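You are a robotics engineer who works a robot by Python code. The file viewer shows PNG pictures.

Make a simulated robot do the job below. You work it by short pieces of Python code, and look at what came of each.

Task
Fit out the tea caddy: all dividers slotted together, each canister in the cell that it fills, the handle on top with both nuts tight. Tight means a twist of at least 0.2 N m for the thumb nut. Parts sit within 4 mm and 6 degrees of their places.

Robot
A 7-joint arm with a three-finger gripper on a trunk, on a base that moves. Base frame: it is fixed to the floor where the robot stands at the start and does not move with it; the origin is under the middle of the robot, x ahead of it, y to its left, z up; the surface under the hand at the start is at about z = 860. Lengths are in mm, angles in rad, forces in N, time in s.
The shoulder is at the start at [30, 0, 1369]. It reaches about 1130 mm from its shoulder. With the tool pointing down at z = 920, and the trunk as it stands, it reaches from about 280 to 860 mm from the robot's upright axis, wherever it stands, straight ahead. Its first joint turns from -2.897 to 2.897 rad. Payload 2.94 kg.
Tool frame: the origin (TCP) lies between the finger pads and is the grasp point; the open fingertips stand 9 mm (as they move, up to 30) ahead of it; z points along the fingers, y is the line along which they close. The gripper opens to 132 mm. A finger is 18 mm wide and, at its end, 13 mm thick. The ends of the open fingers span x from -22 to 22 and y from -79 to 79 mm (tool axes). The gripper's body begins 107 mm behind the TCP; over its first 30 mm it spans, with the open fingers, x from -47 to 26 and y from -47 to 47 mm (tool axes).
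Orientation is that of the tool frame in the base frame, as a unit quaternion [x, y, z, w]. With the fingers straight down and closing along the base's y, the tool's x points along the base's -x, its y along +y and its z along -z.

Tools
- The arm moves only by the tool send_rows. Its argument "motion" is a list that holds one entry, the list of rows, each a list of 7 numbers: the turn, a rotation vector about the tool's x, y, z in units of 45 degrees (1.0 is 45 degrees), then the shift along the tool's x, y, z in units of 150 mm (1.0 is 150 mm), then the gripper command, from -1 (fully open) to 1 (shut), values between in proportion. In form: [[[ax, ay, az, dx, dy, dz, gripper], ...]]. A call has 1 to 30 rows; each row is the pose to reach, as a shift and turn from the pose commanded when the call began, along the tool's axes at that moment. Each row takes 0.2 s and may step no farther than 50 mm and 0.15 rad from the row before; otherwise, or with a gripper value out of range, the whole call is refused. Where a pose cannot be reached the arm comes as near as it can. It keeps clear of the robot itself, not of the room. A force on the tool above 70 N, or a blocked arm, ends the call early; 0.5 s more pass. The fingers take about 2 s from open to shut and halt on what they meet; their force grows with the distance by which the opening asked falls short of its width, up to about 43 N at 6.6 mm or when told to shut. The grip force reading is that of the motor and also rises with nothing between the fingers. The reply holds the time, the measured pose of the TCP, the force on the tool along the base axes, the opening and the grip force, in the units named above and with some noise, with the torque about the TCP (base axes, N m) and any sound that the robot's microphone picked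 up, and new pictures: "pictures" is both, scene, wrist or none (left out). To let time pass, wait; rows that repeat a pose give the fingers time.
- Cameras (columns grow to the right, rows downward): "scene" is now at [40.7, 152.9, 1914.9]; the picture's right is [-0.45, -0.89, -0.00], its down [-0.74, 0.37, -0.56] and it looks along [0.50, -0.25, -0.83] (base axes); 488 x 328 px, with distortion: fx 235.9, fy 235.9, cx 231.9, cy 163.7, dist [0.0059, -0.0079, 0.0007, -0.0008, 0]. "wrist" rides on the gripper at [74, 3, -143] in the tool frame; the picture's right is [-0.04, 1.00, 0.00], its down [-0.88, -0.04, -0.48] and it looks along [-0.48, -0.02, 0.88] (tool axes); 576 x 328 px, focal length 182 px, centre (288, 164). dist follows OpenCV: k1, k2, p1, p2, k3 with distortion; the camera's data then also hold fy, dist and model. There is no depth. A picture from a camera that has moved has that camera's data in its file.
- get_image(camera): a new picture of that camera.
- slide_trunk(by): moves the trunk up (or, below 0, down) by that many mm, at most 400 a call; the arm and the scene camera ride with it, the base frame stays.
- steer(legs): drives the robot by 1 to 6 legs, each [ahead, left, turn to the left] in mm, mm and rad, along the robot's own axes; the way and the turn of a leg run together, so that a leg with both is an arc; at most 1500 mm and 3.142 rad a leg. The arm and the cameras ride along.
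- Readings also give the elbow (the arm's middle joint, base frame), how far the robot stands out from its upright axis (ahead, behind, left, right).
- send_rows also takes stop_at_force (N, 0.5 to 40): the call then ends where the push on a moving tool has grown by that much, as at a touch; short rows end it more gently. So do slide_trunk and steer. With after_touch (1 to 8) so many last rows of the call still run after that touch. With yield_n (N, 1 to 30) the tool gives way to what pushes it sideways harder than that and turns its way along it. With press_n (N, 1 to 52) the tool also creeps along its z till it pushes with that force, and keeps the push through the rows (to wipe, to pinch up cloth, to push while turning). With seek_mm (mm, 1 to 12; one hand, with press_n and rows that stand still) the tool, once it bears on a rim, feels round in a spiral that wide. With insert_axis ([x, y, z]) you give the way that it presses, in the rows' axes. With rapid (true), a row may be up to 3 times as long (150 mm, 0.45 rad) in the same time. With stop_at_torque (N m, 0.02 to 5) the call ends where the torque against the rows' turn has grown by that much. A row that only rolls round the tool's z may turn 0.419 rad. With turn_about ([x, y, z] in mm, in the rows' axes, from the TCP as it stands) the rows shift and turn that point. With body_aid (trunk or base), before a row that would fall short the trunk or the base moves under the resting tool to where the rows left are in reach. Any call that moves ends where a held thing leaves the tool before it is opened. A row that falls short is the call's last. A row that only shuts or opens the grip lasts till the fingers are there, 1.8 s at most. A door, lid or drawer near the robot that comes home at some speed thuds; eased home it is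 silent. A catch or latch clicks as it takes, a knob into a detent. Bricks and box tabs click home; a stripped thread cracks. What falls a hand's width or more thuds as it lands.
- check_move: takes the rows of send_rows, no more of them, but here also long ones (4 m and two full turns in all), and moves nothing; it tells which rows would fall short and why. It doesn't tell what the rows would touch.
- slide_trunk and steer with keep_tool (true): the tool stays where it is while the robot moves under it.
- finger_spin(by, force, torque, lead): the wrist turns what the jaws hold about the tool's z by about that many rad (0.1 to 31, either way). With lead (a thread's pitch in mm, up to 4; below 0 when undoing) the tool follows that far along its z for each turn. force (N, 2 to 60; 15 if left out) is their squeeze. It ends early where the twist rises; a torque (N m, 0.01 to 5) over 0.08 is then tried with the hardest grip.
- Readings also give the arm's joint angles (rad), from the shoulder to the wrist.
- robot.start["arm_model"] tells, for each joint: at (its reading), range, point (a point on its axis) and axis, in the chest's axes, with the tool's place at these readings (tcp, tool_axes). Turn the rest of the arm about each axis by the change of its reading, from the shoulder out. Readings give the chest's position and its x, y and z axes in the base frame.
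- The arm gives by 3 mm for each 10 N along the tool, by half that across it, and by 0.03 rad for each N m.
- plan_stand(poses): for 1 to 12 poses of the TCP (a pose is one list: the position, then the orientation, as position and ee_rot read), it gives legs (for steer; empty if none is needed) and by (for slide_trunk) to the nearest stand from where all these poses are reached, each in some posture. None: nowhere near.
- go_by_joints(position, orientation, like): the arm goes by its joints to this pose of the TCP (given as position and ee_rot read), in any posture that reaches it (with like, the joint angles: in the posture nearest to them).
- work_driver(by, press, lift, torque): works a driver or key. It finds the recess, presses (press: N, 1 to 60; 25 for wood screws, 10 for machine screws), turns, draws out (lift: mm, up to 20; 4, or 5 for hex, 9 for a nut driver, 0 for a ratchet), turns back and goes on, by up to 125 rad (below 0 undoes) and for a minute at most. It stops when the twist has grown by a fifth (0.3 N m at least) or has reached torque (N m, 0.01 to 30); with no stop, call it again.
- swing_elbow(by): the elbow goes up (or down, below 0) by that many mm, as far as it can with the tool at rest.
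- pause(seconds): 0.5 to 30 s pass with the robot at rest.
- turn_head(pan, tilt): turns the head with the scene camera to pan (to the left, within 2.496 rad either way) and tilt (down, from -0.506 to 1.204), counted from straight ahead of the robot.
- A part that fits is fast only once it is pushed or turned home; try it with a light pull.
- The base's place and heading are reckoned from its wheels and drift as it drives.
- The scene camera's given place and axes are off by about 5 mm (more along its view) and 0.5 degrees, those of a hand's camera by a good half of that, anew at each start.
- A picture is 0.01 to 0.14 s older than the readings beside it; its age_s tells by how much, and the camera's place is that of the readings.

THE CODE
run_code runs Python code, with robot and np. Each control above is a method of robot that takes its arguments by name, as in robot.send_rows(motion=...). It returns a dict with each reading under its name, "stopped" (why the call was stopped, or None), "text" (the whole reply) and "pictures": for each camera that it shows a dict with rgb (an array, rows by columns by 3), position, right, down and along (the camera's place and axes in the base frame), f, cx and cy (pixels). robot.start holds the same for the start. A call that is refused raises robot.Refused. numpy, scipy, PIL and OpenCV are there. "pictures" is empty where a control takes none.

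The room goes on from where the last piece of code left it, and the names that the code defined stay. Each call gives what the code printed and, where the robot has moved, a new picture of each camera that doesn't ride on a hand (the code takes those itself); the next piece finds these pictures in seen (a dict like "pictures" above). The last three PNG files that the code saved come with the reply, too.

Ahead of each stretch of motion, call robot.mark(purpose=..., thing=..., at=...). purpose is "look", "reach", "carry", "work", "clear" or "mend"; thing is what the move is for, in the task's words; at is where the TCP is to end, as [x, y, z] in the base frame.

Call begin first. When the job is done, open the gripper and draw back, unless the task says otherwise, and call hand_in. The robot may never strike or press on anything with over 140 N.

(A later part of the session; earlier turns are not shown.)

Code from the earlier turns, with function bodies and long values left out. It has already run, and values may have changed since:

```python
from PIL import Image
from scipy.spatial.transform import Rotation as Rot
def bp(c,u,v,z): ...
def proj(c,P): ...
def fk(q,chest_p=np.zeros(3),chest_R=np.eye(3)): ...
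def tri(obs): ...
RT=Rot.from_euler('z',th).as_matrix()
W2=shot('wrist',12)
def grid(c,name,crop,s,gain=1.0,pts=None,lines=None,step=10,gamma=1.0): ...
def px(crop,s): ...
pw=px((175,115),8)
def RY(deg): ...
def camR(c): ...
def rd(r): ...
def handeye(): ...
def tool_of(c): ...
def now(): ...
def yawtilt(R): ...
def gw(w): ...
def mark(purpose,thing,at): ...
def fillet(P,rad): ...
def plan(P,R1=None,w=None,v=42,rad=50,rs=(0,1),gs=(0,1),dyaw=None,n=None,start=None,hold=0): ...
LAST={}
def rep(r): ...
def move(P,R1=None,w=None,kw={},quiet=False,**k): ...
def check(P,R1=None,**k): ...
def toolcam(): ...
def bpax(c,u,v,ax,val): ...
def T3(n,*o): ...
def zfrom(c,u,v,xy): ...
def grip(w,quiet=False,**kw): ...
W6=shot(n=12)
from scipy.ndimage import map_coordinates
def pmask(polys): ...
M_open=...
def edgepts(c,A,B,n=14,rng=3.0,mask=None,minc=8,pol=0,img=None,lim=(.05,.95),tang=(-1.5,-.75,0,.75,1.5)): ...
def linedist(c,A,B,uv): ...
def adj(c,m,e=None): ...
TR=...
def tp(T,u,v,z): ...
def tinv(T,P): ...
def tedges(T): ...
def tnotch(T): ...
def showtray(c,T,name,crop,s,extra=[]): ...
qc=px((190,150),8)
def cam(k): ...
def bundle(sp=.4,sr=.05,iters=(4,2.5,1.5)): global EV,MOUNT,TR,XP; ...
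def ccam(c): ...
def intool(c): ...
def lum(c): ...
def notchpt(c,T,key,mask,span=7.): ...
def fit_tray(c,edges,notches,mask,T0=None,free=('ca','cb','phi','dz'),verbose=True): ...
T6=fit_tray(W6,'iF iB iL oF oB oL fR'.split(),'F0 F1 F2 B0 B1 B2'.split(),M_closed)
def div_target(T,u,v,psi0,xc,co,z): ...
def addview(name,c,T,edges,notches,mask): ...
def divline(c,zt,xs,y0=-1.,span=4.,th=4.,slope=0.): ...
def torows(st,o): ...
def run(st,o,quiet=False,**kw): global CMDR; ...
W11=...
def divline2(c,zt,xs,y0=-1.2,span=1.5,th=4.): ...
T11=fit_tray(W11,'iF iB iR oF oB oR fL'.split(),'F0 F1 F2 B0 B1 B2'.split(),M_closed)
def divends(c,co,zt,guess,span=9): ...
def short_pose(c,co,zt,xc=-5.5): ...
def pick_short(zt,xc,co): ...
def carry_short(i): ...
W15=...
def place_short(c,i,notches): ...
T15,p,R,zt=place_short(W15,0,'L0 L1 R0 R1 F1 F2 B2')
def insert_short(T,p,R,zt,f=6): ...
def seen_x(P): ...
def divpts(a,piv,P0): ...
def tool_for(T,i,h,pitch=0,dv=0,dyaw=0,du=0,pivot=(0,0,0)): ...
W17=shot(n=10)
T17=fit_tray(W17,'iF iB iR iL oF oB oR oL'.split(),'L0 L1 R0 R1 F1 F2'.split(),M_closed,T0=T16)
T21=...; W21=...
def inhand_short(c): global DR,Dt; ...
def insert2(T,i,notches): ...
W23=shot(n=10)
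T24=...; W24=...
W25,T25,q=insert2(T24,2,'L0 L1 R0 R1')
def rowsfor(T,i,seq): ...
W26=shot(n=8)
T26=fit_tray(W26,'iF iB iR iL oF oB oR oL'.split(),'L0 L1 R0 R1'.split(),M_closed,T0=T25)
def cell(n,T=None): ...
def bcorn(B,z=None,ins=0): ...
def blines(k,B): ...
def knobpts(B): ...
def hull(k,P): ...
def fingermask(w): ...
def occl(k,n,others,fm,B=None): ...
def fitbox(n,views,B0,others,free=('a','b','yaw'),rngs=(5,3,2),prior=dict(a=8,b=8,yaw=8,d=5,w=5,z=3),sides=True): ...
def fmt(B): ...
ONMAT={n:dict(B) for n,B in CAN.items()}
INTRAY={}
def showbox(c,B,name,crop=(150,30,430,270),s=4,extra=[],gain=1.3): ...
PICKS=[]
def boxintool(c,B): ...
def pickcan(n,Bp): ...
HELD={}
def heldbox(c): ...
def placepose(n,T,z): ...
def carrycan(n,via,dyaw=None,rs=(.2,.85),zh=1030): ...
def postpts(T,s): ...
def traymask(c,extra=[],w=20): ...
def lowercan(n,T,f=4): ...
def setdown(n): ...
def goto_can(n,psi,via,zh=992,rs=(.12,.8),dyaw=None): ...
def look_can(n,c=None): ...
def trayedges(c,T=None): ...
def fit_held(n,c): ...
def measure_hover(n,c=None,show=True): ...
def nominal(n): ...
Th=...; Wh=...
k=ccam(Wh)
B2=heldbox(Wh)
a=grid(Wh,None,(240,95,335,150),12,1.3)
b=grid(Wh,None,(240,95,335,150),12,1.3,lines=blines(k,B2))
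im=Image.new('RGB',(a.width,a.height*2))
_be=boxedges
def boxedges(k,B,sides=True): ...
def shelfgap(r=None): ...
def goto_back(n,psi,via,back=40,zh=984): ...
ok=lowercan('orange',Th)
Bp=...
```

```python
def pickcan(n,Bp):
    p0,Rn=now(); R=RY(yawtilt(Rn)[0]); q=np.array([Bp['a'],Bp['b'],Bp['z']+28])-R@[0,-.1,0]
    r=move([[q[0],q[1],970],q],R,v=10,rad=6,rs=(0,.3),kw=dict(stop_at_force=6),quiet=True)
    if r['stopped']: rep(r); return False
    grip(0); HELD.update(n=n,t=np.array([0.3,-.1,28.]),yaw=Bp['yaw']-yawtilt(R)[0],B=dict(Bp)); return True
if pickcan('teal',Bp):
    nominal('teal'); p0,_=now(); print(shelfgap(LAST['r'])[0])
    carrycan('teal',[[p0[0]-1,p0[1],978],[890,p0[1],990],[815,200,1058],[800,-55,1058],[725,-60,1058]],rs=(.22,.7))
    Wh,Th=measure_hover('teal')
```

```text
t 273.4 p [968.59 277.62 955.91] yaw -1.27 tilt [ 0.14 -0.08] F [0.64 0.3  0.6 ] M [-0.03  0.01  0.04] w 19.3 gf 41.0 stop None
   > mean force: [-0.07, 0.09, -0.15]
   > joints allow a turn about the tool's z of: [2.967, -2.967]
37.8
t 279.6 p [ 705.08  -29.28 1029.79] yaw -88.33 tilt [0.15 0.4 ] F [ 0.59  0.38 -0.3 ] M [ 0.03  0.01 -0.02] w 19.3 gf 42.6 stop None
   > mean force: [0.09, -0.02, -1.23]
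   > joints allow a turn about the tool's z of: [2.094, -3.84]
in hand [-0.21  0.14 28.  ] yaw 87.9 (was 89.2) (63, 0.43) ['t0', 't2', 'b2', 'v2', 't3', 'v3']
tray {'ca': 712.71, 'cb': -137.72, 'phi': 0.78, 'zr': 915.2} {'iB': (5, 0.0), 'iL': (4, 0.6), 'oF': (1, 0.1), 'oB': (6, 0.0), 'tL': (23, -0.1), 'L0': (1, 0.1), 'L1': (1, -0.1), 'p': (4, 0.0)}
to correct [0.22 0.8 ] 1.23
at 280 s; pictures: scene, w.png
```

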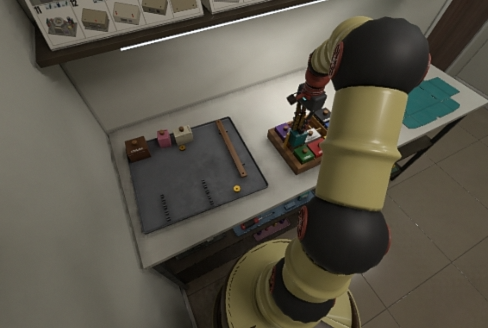

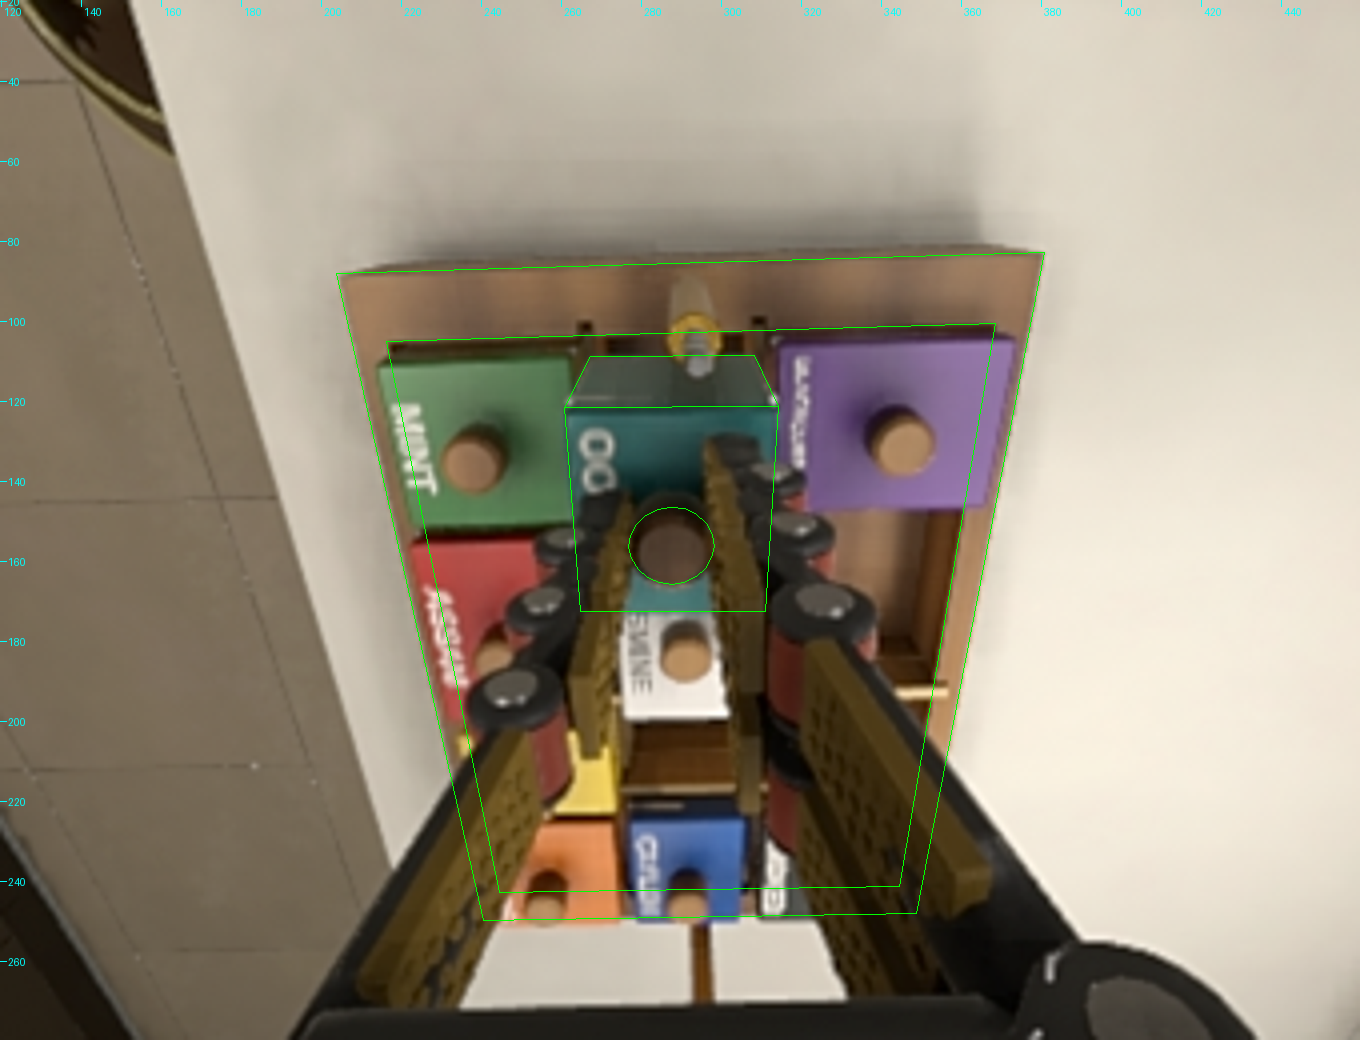

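```python
def goto_back(n,psi,via,back=30,zh=981,z1=1020,rs=(.12,.75),dyaw=None):
    B=ONMAT[n]; p0,_=now(); mark('reach',n+' canister',[B['a'],B['b'],958])
    r=move([[p0[0],p0[1],z1]]+via+[[B['a']-back-70,B['b'],zh+4],[B['a']-back,B['b'],zh]],RY(psi),rad=35,rs=rs,dyaw=dyaw,hold=2); print('shelf gap',shelfgap()[0])
    return look_can(n)
ok=lowercan('teal',Th)
if ok:
    setdown('teal')
    ONMAT['cream'].update(a=972.5,b=377.5)
    Bp=goto_back('cream',ONMAT['cream']['yaw']-90,[[735,60,1085]],z1=1085,rs=(.25,.8))
```

```text
teal stop: stopped in row 11: F [ 0.19 -0.83  0.8 ] off its place [ 0.52  0.56 -0.07]
t 289.4 p [943.9  379.44 983.07] yaw -1.71 tilt [-0.01 -0.21] F [-0.6   0.92  0.1 ] M [-0.01  0.02  0.02] w 32.0 gf 0.1 stop None
   > mean force: [-0.18, -0.3, 0.18]
   > joints allow a turn about the tool's z of: [2.793, -2.967]
shelf gap 30.0
cream a 973.0 b 377.1 yaw 87.4 d 74.4 w 45.4 z 930.0 (29, 0.23) ['t0', 't2', 'b2', 'v3'] cell [78.43 48.77]
at 289 s; pictures: scene, w2.png
```

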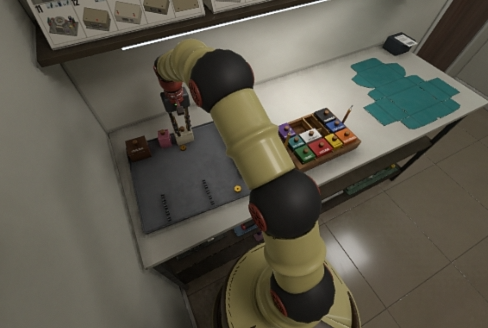

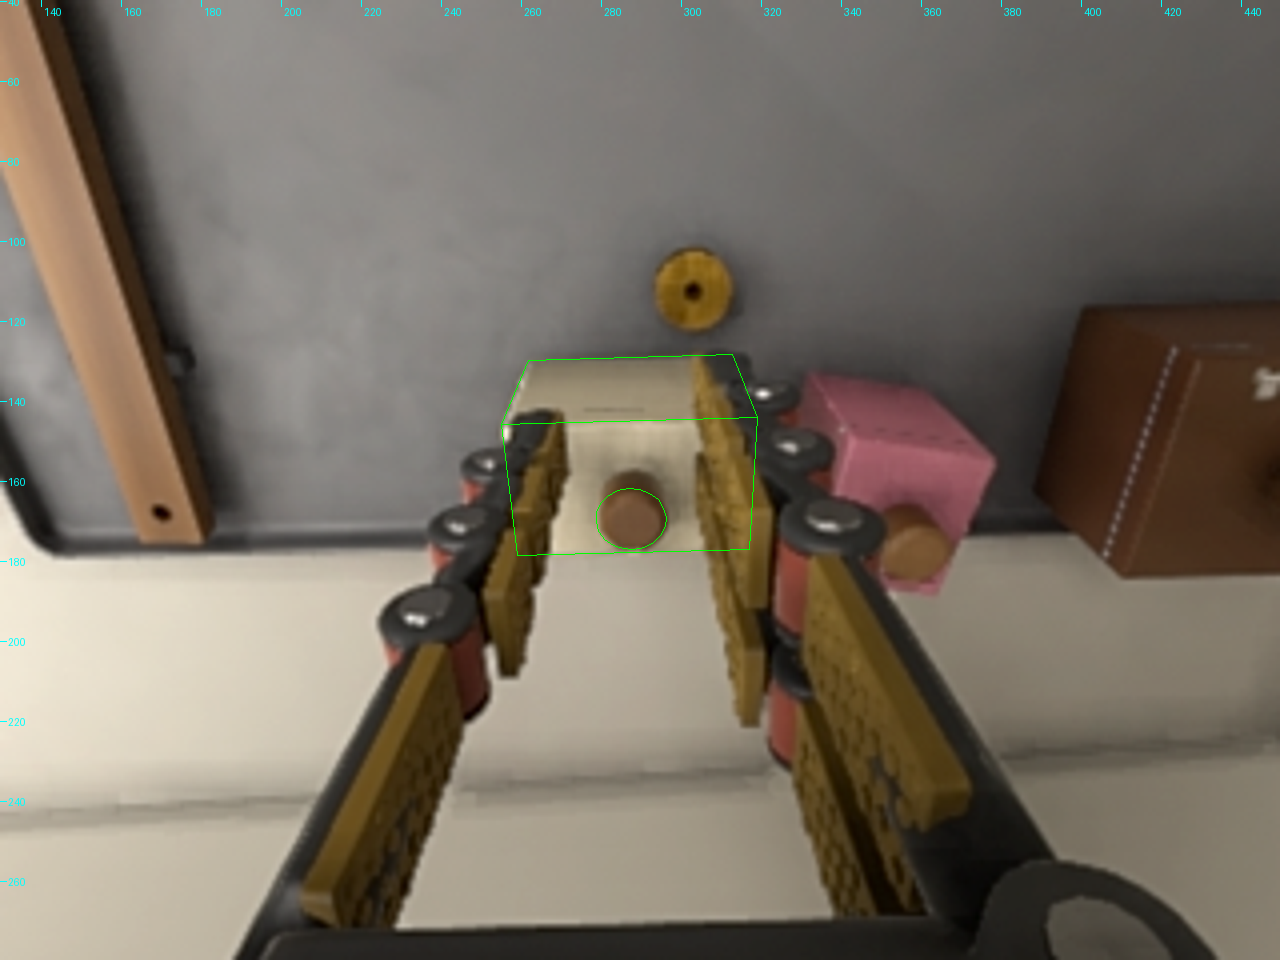

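```python
if pickcan('cream',Bp):
    nominal('cream'); p0,_=now(); print(shelfgap(LAST['r'])[0])
    carrycan('cream',[[p0[0],p0[1],p0[2]+24],[890,p0[1]-5,995],[815,270,1058],[800,0,1058]],rs=(.22,.8))
    Wh,Th=measure_hover('cream')
```

```text
t 292.8 p [972.41 375.09 958.  ] yaw -1.65 tilt [-0.01 -0.08] F [-0.3   0.28 -0.2 ] M [0.03 0.02 0.03] w 19.2 gf 39.1 stop None
   > mean force: [0.02, -0.01, -0.04]
   > joints allow a turn about the tool's z of: [2.793, -2.967]
34.7
t 298.0 p [ 778.78 -174.26 1027.67] yaw -88.38 tilt [0.41 0.19] F [-0.19  0.11 -1.  ] M [ 0.01 -0.02 -0.03] w 19.2 gf 42.6 stop None
   > mean force: [-0.15, -0.12, -0.9]
   > joints allow a turn about the tool's z of: [2.094, -3.665]
in hand [ 0.06 -0.84 28.  ] yaw 89.6 (was 89.1) (60, 0.32) ['t1', 't2', 'b2', 'v2', 't3', 'v3']
tray {'ca': 712.85, 'cb': -137.38, 'phi': 0.76, 'zr': 914.64} {'iB': (8, -0.0), 'oB': (10, 0.0), 'oR': (3, 0.0), 'p': (4, -0.0)}
to correct [ 0.36 -0.6 ] -0.50
at 298 s; pictures: scene, w.png
```

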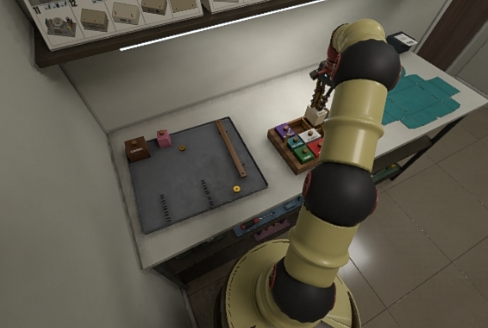

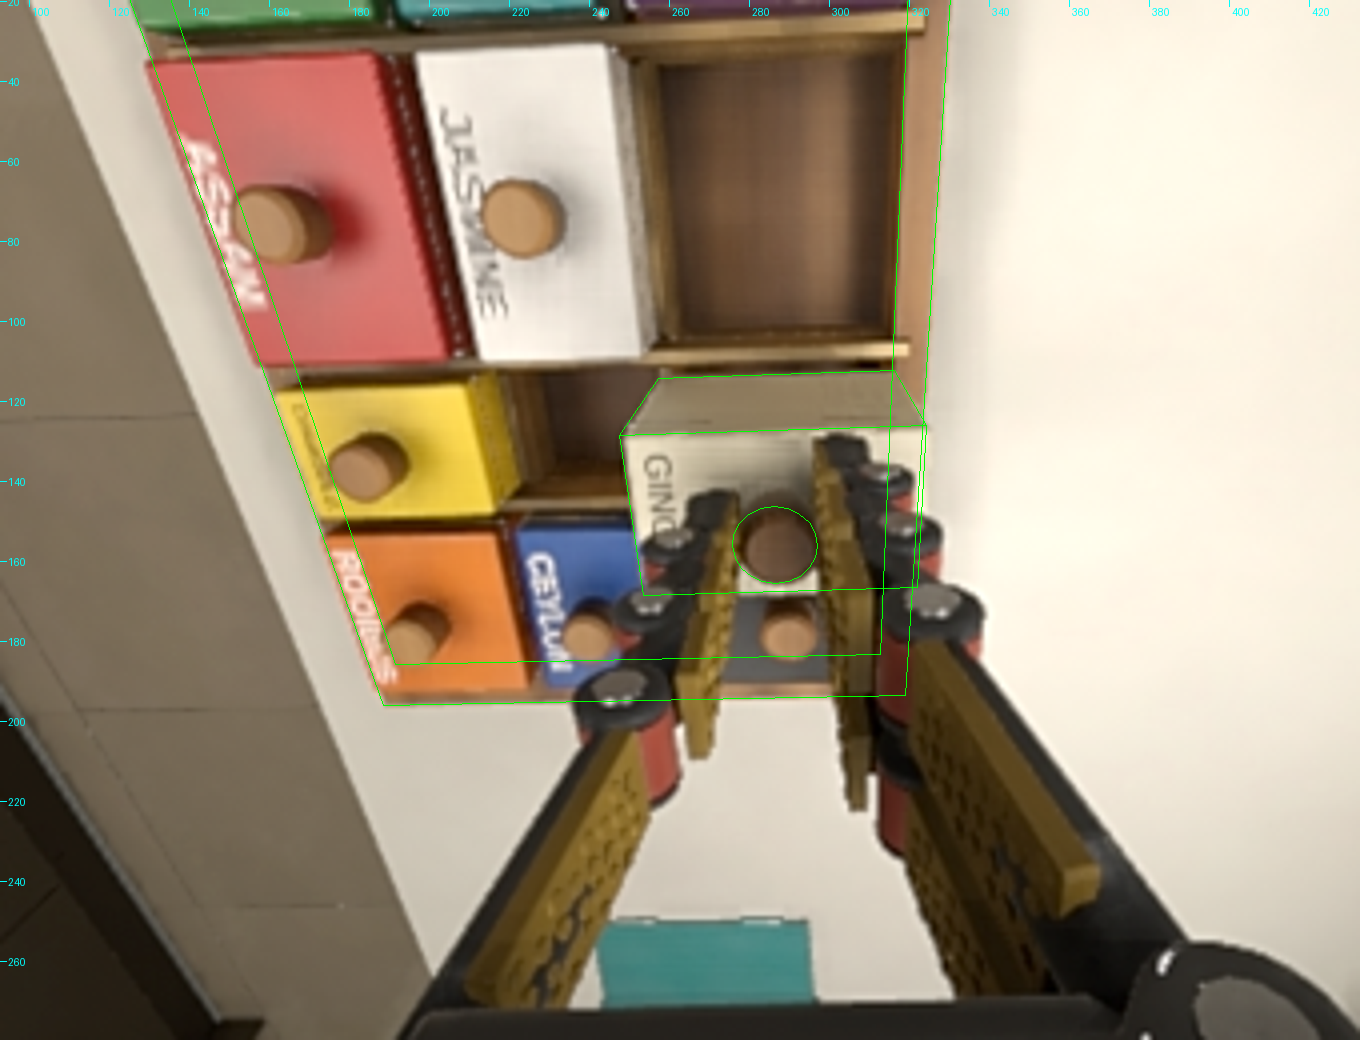

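```python
def divcheck(c,T,mask):
    k=ccam(c); I=lum(c); out={}
    for i in range(3):
        vs=[]
        for u in np.arange(-100,101,6.):
            s=np.arange(-5,5.01,.1); P=np.array([tp(T,u,T['gv%d'%i]+t,T['zr']+4.8) for t in s])
            if ((P-k['position'])@k['along']).min()<30: continue
            uv=proj(k,P)
            if uv.min()<1 or uv[:,0].max()>574 or uv[:,1].max()>326 or mask[uv[20:-20,1].round().astype(int),uv[20:-20,0].round().astype(int)].any(): continue
            pr=map_coordinates(I,[uv[:,1],uv[:,0]],order=3); g=np.gradient(pr); sc=np.minimum(g[:-40],-g[40:]); j=np.argmax(sc)
            if sc[j]>1.2: vs.append((s[np.argmax(g[max(j-6,0):j+7])+max(j-6,0)]+s[np.argmin(g[j+34:j+47])+j+34])/2)
        if vs: out[i]=(len(vs),round(float(np.median(vs)),2))
    return out
print(divcheck(Wh,Th,traymask(Wh,[heldbox(Wh)])))
HELD['t'][1]=-.2
```

```text
{1: (13, -0.85)}
at 298 s; pictures: none, as the robot has not moved
```

```python
Th['cb']-=.6
ok=lowercan('cream',Th)
if ok:
    setdown('cream')
    ONMAT['pink'].update(a=991,b=460,yaw=168.)
    Bp=goto_back('pink',-12,[[803,20,1022]],back=45,zh=979)
```

```text
cream stop: stopped in row 11: F [1.25 0.1  0.4 ] off its place [ 0.03 -1.46  1.96]
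t 308.0 p [944.7  461.1  981.56] yaw -11.92 tilt [ 0.15 -0.2 ] F [ 0.25  0.16 -0.7 ] M [-0.   -0.01 -0.02] w 31.9 gf 0.0 stop None
   > mean force: [-0.01, 0.03, -0.22]
   > joints allow a turn about the tool's z of: [2.618, -3.316]
shelf gap 31.1
pink a 988.1 b 457.9 yaw 164.4 d 47.2 w 44.7 z 930.0 (46, 0.52) ['t1', 'b1', 't2', 'v2', 't3'] cell [55.03 48.77]
at 308 s; pictures: scene, w2.png
```

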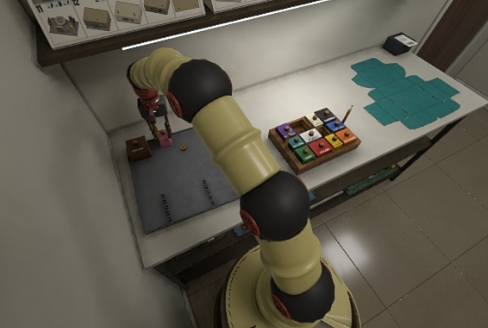

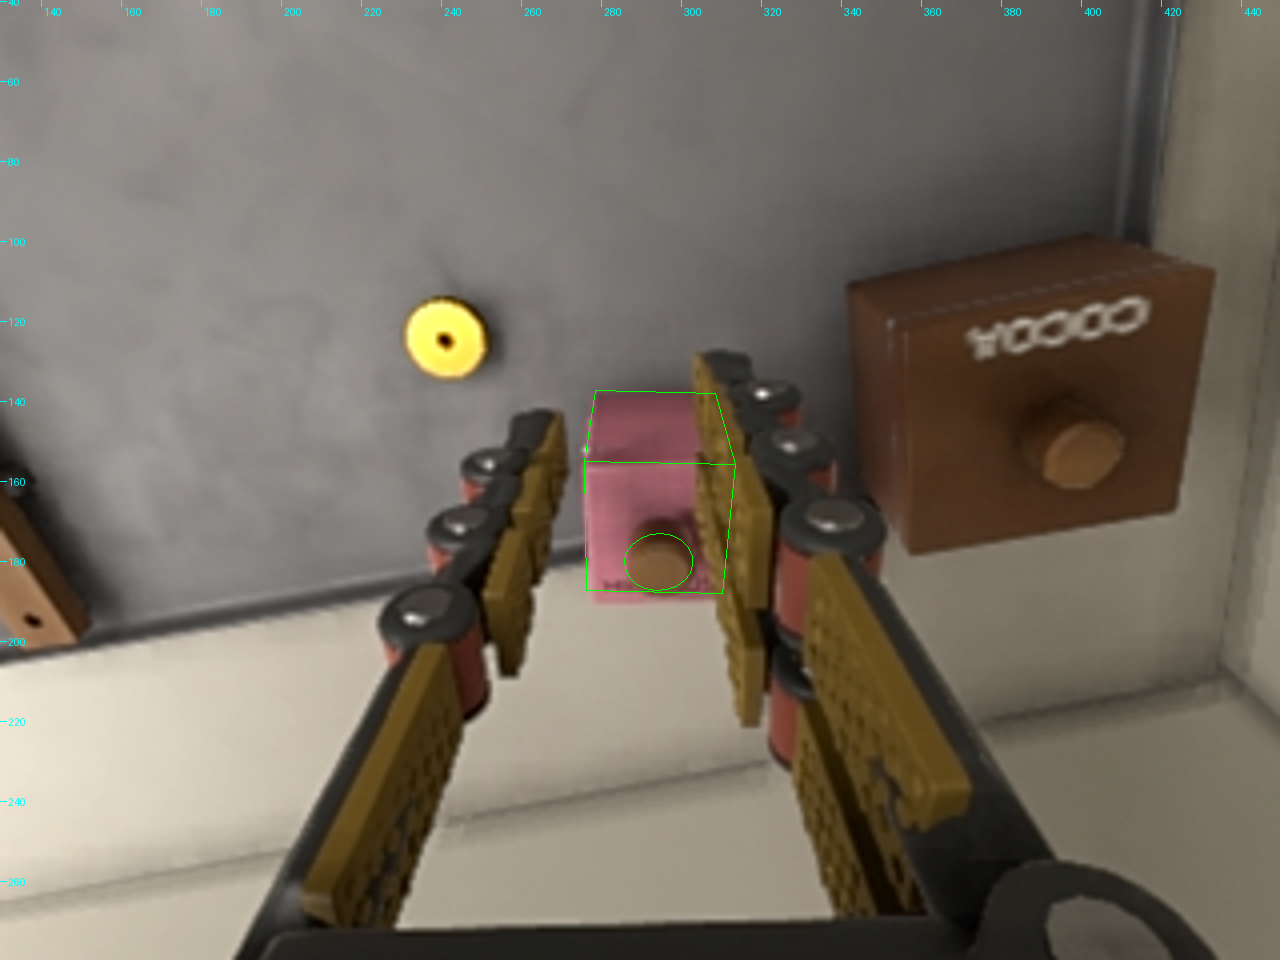

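```python
c=PICKS[-1]; B0=dict(Bp,a=990,b=457.6,d=51.,w=44.8,yaw=166.)
Bp=fitbox('pink',[(ccam(c),fingermask(32))],B0,ONMAT,free=('a','b','yaw'),rngs=(1.5,1.5)); print(fmt(Bp)); showbox(c,Bp,'w2.png',(250,120,340,210),8)
if abs(Bp['a']-990)<1.5 and pickcan('pink',Bp):
    nominal('pink'); p0,Rn=now(); print(shelfgap(LAST['r'])[0])
    dy=(TR['phi']-HELD['yaw'])-yawtilt(Rn)[0]; dy=dy%360-360; print(dy)
    carrycan('pink',[[p0[0],p0[1],p0[2]+16],[890,p0[1],990],[815,330,1058],[800,-30,1058]],rs=(.2,.88),dyaw=dy)
    Wh,Th=measure_hover('pink'); print(divcheck(Wh,Th,traymask(Wh,[heldbox(Wh)])))
```

```text
a 990.0 b 457.7 yaw 164.5 d 51.0 w 44.8 z 930.0 (50, 0.53)
t 312.0 p [990.45 457.75 956.43] yaw -11.95 tilt [-0.17 -0.03] F [ 0.25 -0.2   0.2 ] M [-0.   -0.05  0.  ] w 19.1 gf 42.7 stop None
   > mean force: [-0.04, -0.19, 0.21]
   > joints allow a turn about the tool's z of: [2.618, -3.316]
28.3
-163.68716444774486
t 319.8 p [ 707.36 -176.48 1029.31] yaw -175.82 tilt [ 0.12 -0.32] F [ 0.05 -0.44 -0.7 ] M [-0.03 -0.02  0.  ] w 19.1 gf 42.4 stop None
   > mean force: [-0.46, -0.25, -1.45]
   > joints allow a turn about the tool's z of: [0.698, -5.236]
in hand [-0.28  0.15 28.  ] yaw 178.3 (was 176.5) (58, 0.45) ['t1', 'b1', 'v1', 't2', 'v2', 't3']
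tray {'ca': 712.85, 'cb': -137.13, 'phi': 0.78, 'zr': 916.16} {'iB': (8, 0.0), 'oB': (24, -0.1), 'oR': (20, -0.0), 'oL': (21, -0.0), 'p': (4, 0.0)}
to correct [0.5  1.12] -1.72
{}
at 320 s; pictures: scene, w2.png, w.png
```

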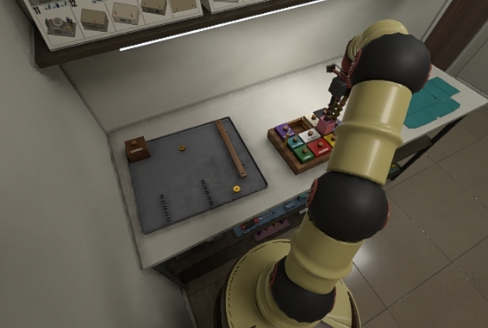

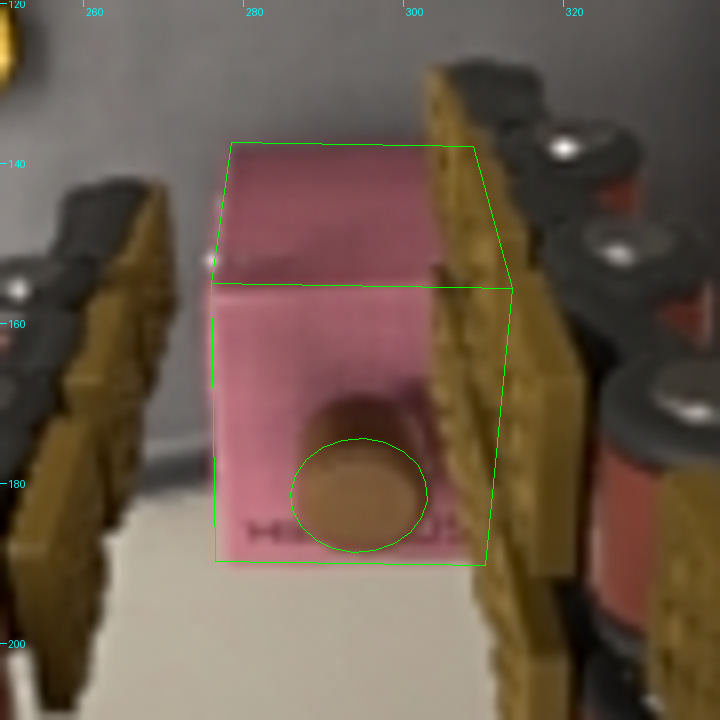

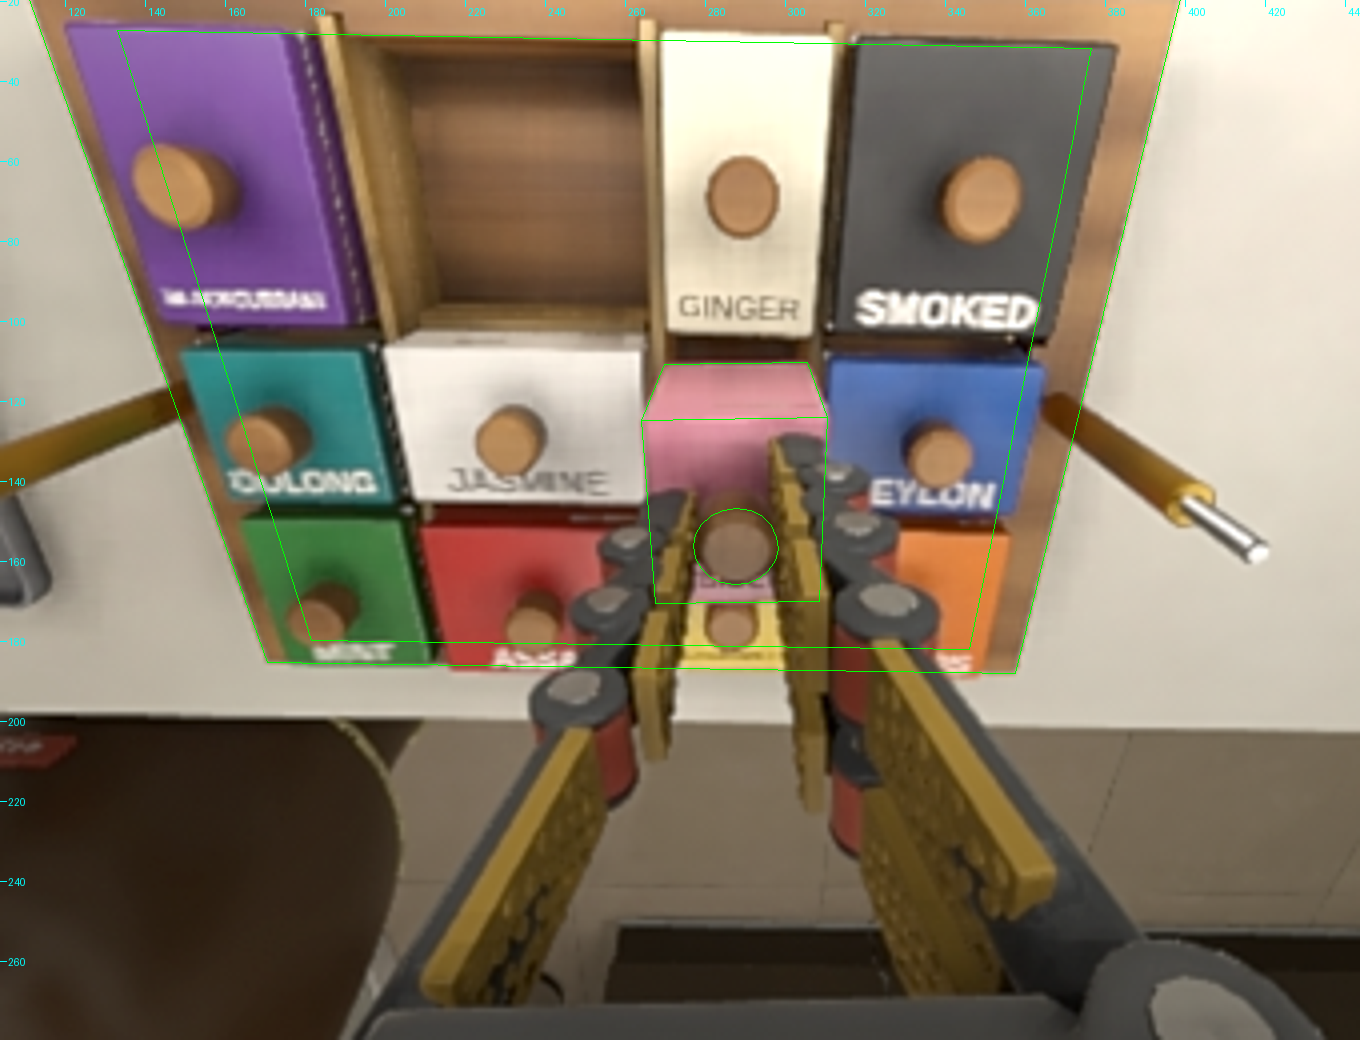

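```python
ok=lowercan('pink',Th)
if ok:
    setdown('pink')
    ONMAT['brown'].update(a=985,b=579,yaw=-2.)
    Bp=goto_back('brown',-2,[[800,-30,1025],[810,120,1022]],back=42,zh=979,dyaw=-2-yawtilt(now()[1])[0])
```

```text
pink stop: stopped in row 11: F [0.78 0.99 0.2 ] off its place [0.44 0.17 1.96]
t 333.0 p [943.59 579.32 981.21] yaw -2.00 tilt [0.5  0.01] F [-1.39 -0.07 -0.1 ] M [-0.01  0.01  0.01] w 31.5 gf 0.0 stop None
   > mean force: [-0.1, 0.23, -0.08]
   > joints allow a turn about the tool's z of: [2.618, -3.316]
shelf gap 31.8
brown a 981.9 b 576.6 yaw -2.8 d 74.1 w 80.8 z 930.0 (32, 0.04) ['v0', 't1', 'b3'] cell [78.43 84.73]
at 333 s; pictures: scene, w2.png
```

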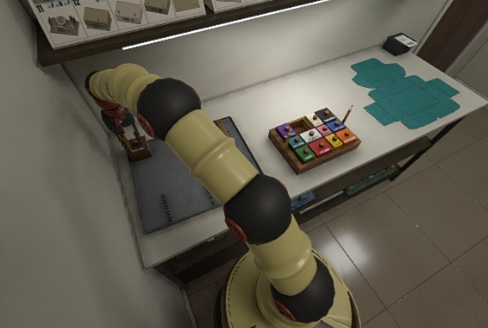

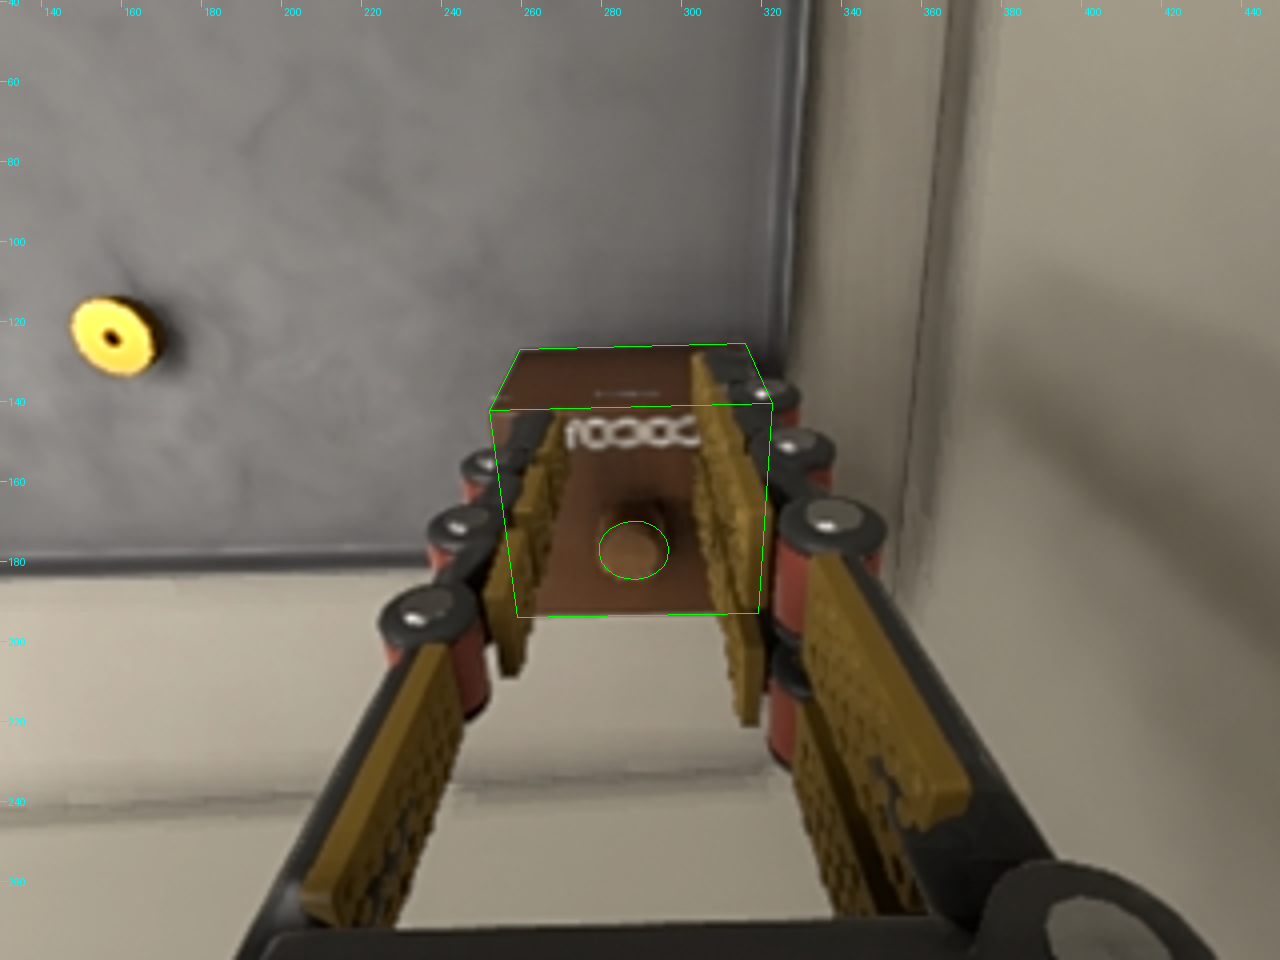

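```python
if pickcan('brown',Bp):
    nominal('brown'); p0,Rn=now(); print(shelfgap(LAST['r'])[0])
    carrycan('brown',[[p0[0],p0[1],p0[2]+16],[890,p0[1]-15,990],[818,420,1058],[812,0,1058]],rs=(.25,.85))
    Wh,Th=measure_hover('brown'); print(divcheck(Wh,Th,traymask(Wh,[heldbox(Wh)])))
```

```text
t 337.2 p [981.93 577.55 959.84] yaw -1.81 tilt [ 0.27 -0.1 ] F [1.89 0.4  0.4 ] M [-0.05 -0.01 -0.01] w 19.2 gf 36.7 stop None
   > mean force: [0.09, -0.13, 0.4]
   > joints allow a turn about the tool's z of: [2.618, -3.316]
32.3
t 342.8 p [ 779.15 -104.91 1025.51] yaw 1.41 tilt [-0.54 -0.03] F [ 0.25 -0.2  -1.9 ] M [-0.02  0.03 -0.03] w 19.2 gf 42.8 stop None
   > mean force: [-0.05, -0.04, -1.71]
   > joints allow a turn about the tool's z of: [3.665, -2.269]
in hand [-0.68  0.25 28.  ] yaw -0.8 (was -0.8) (57, 0.28) ['t0', 'v0', 't1', 't2', 'b3', 'v3']
tray {'ca': 713.36, 'cb': -138.26, 'phi': 0.79, 'zr': 915.0} {'oR': (18, -0.0), 'oL': (17, 0.1), 'p': (4, -0.0)}
to correct [-1.97 -0.28] 0.20
{}
at 343 s; pictures: scene, w.png
```

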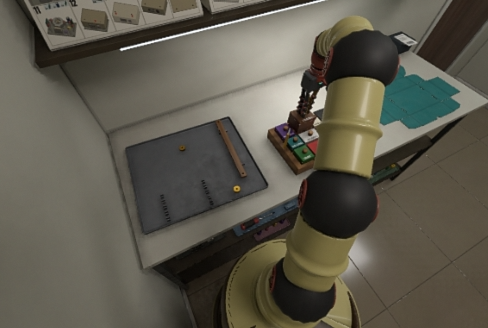

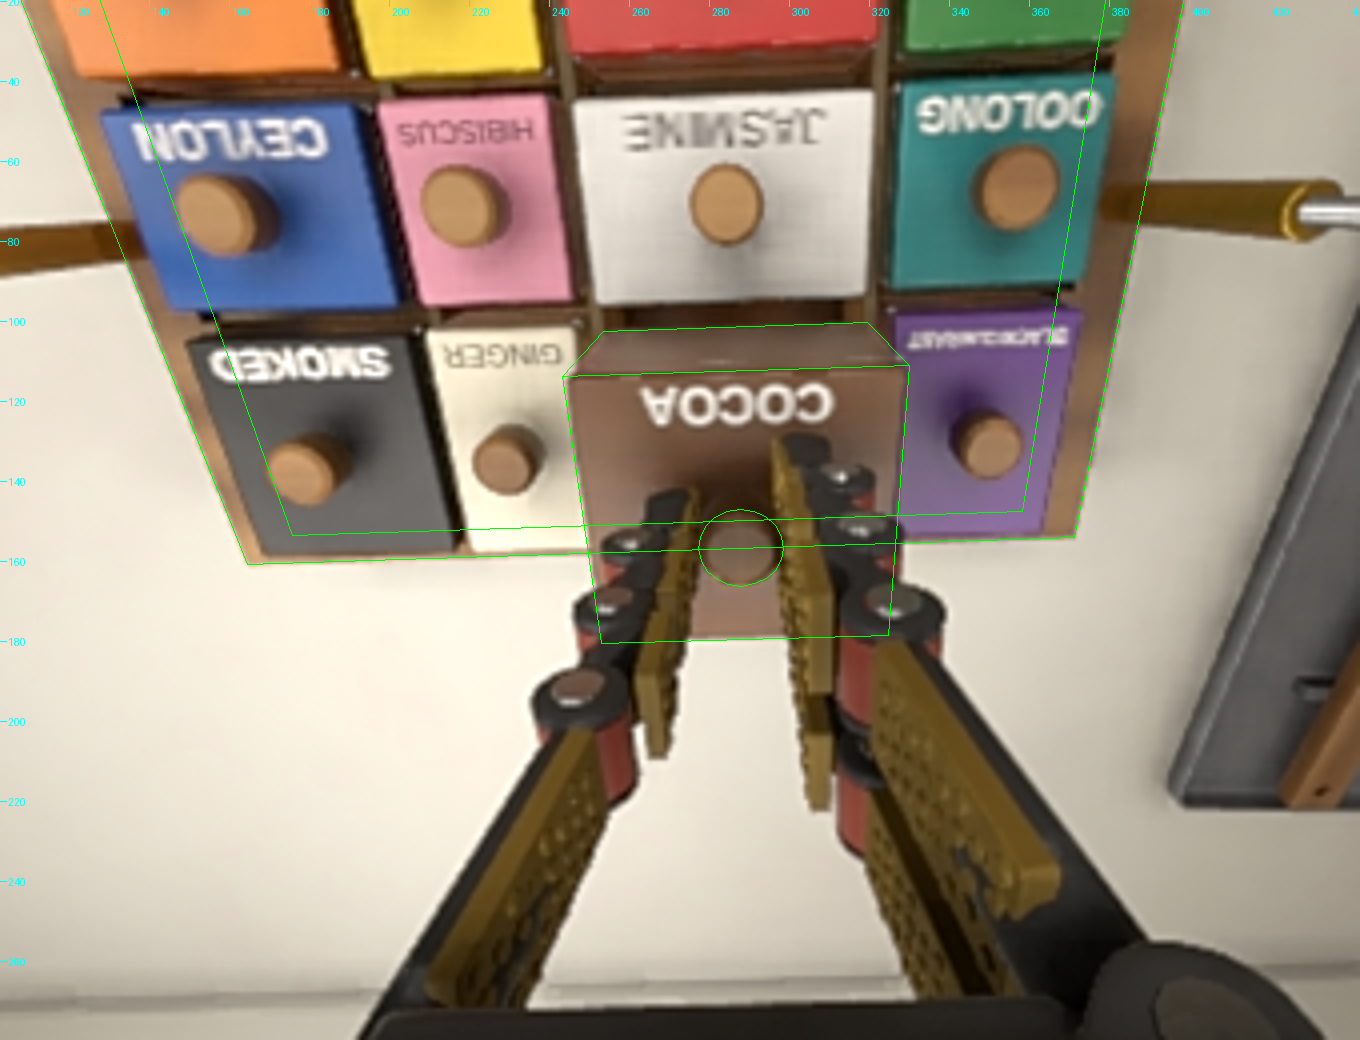

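```python
k=ccam(Wh); off=[]
for v0,v1 in ((-158,-75),(145,158)):
    A,C=tp(Th,Th['ou'],v0,Th['zr']),tp(Th,Th['ou'],v1,Th['zr']); uv=edgepts(k,A,C,n=8,rng=1.5)
    off+= [tinv(Th,bp(k,*q,Th['zr']))[0]-Th['ou'] for q in uv]
print(np.array(off))
for n in ('white','teal','pink','blue'):
    B=dict(INTRAY[n]); u,v,_,_=cell(n); q=tp(Th,u,v,0); B.update(a=q[0],b=q[1])
    B=fitbox(n,[(k,fingermask(20))],B,{},free=('a','b','yaw'),rngs=(2,1.5),sides=False); print(n,tinv(Th,[B['a'],B['b'],0])[:2]-[u,v],B['yaw'])
d=float(np.median(off)); 
if abs(d)<2:
    Th['ca']+=d
    ok=lowercan('brown',Th)
    grid(LAST['c'],'w.png',(0,0,576,328),3,1.1,step=50)
```

```text
[-0.58 -0.54  0.28 -0.99 -1.73 -1.39 -0.73  0.02  0.14  0.14  0.11  0.07  0.13  0.2   0.15  0.05]
white [ 1.61 -0.08] 0.7669985122291975
teal [-0.46 -0.51] 1.3404029332491936
pink [-0.83 -0.13] 0.61174040939173
blue [ 0.97 -0.25] 0.006408131051801491
brown stop: stopped in row 11: F [-0.14 -0.33 -1.3 ] off its place [0.59 0.33 2.98]
at 346 s; pictures: scene, w.png
```

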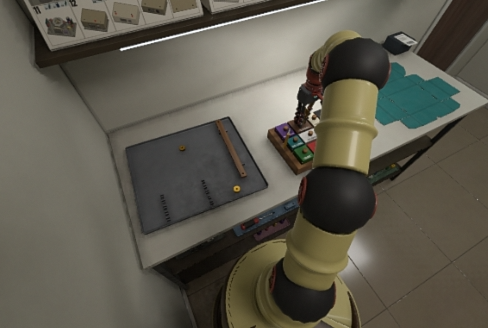

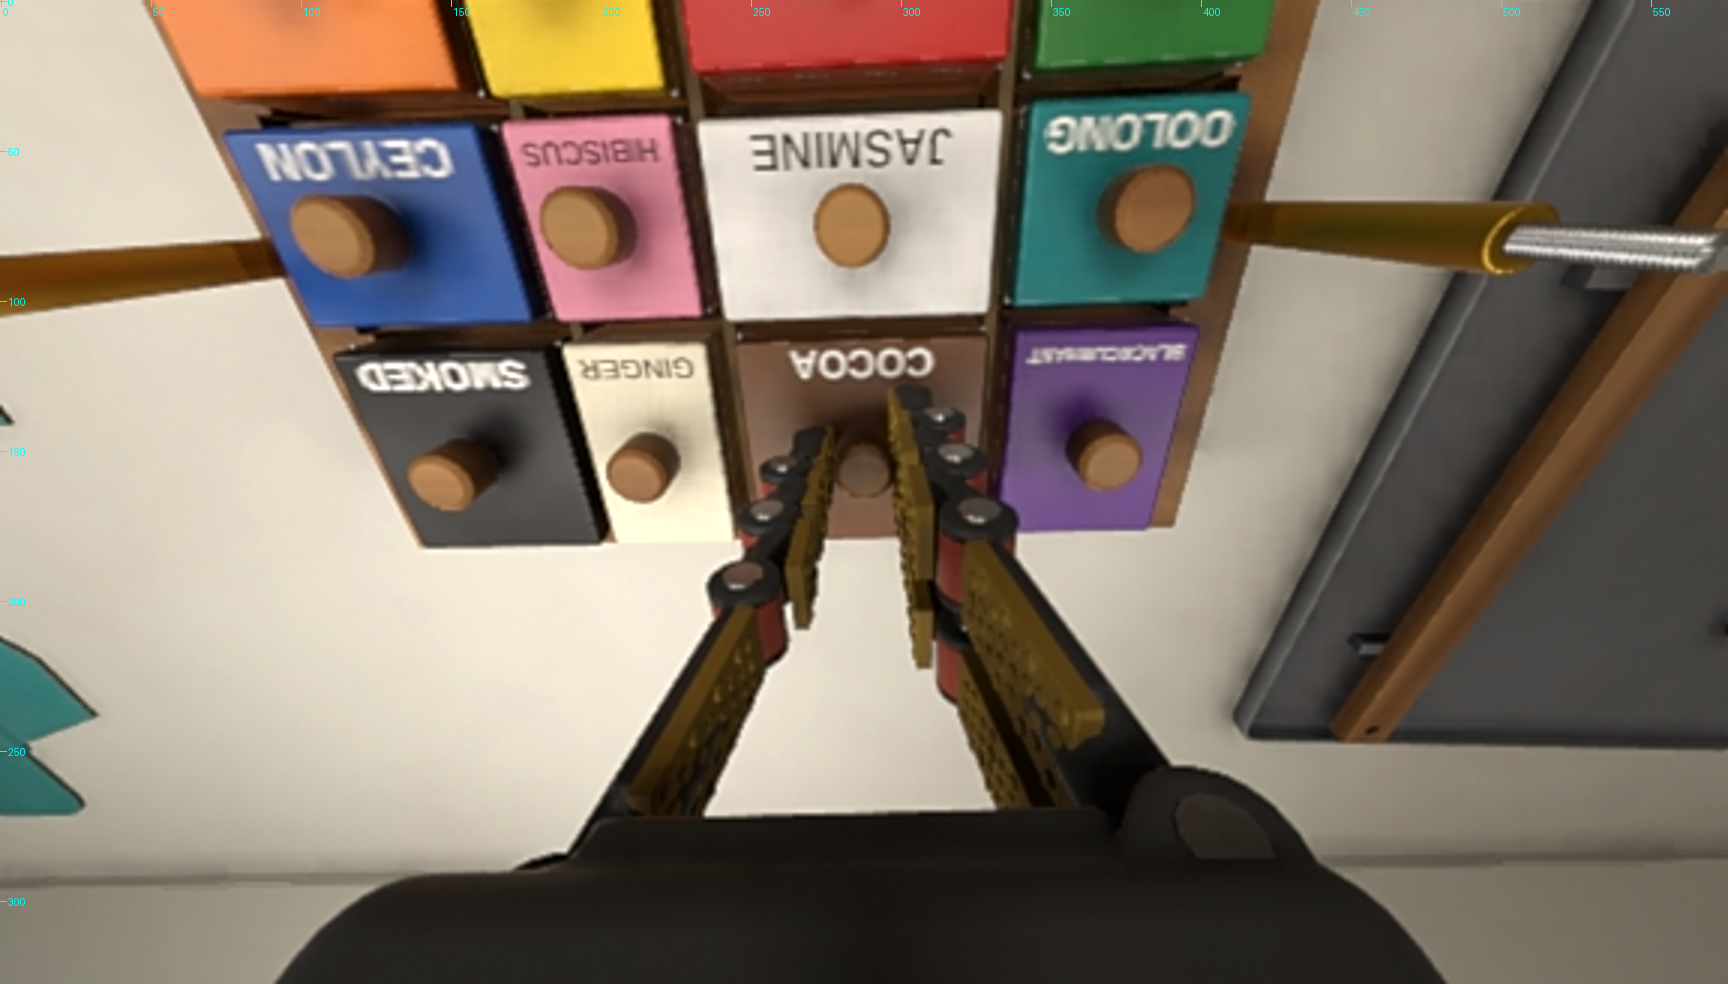

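```python
a5=px((130,30),5); a4=px((130,40),4); P_=[ccam(c) for c in PICKS]; print(len(P_))
hn=tri([(P_[0],*a5(483,426)),(P_[2],*a4(210,187)),(P_[5],*a4(28,487))]); hf=tri([(P_[0],*a5(700,1136)),(P_[2],*a4(675,773)),(P_[8],*a4(425,498)),(P_[9],*a4(161,512)),(P_[10],*a4(33,621))])
print(hn,hf,np.linalg.norm(hn[0]-hf[0]))
n2=tri([(P_[i],*a4(*uv)) for i,uv in {1:(275,401),2:(1020,449),5:(777,182),6:(436,461),7:(184,458),8:(985,282),9:(692,291),10:(445,340),11:(112,338)}.items()]); print('nut2',n2)
print('nut1',bp(P_[0],*a5(612,186),n2[0][2]))
def anch(c,T):  # camera in tray coordinates
    k=ccam(c); Rz=Rot.from_euler('z',-T['phi'],degrees=True).as_matrix(); d=dict(k); d['position']=tinv(T,k['position'])-[0,0,T['zr']]
    for n in ('right','down','along'): d[n]=Rz@k[n]
    return d
b4=px((0,0),4); c4=px((150,0),4); d4=px((90,0),4); e5=px((170,0),5); f5=px((130,0),5)
T2_=fit_tray(W2,'iF iB iR iL oF oB oR oL'.split(),[],M_open,verbose=False)
print('L tip',tri([(anch(W24,T24),*b4(1611,800)),(anch(W25,T25),*b4(1654,873)),(anch(W2,T2_),*pw(1385,792)),(anch(W6,T6),*qc(625,960))]))
print('L shoulder',tri([(anch(W24,T24),*b4(1537,711)),(anch(W25,T25),*b4(1565,762)),(anch(W26,T26),*b4(1686,882)),(anch(W21,T21),*d4(1622,675)),(anch(W6,T6),*qc(633,842))]))
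print('R shoulder',tri([(anch(W15,T15),*c4(116,736)),(anch(W17,T17),*c4(77,757)),(anch(W21,T21),*d4(98,738)),(anch(W11,T11),*e5(528,1310)),(anch(W24,T24),*b4(38,753))]))
grid(W26,'w.png',(400,200,500,300),12,1.0); grid(PICKS[0],'w2.png',(200,45,280,165),10,1.2); grid(W23,'w3.png',(405,145,455,185),20,1.5)
```

```text
12
(array([685.34, 221.95, 889.1 ]), [[0.3, 0.4], [-0.7, -1.0], [0.6, 0.3]]) (array([991.06, 196.63, 887.87]), [[-0.1, 0.6], [-0.4, 0.0], [0.6, 0.4], [-0.5, -0.3], [0.9, -0.7]]) 306.76815742464237
nut2 (array([925.36, 400.51, 880.19]), [[0.3, 0.2], [0.0, -0.1], [0.2, 0.9], [-0.3, -0.4], [-0.6, -0.1], [0.4, 0.9], [-0.3, -0.3], [0.7, -0.2], [0.4, -0.0]])
nut1 [637.65 272.2  880.19]
L tip (array([  2.46, 154.37, 109.98]), [[-2.1, -1.9], [-3.7, -2.9], [-0.3, -1.4], [-2.5, 5.1]])
L shoulder (array([  0.91, 153.56,  86.16]), [[-0.3, -0.5], [-0.3, -0.5], [-1.1, -1.2], [-2.0, -0.3], [-0.6, 1.9]])
R shoulder (array([   0.22, -152.53,   87.24]), [[0.2, -0.5], [0.5, -0.2], [-0.1, -0.2], [0.1, 0.9], [1.1, 0.1]])
at 346 s; pictures: w.png, w2.png, w3.png
```

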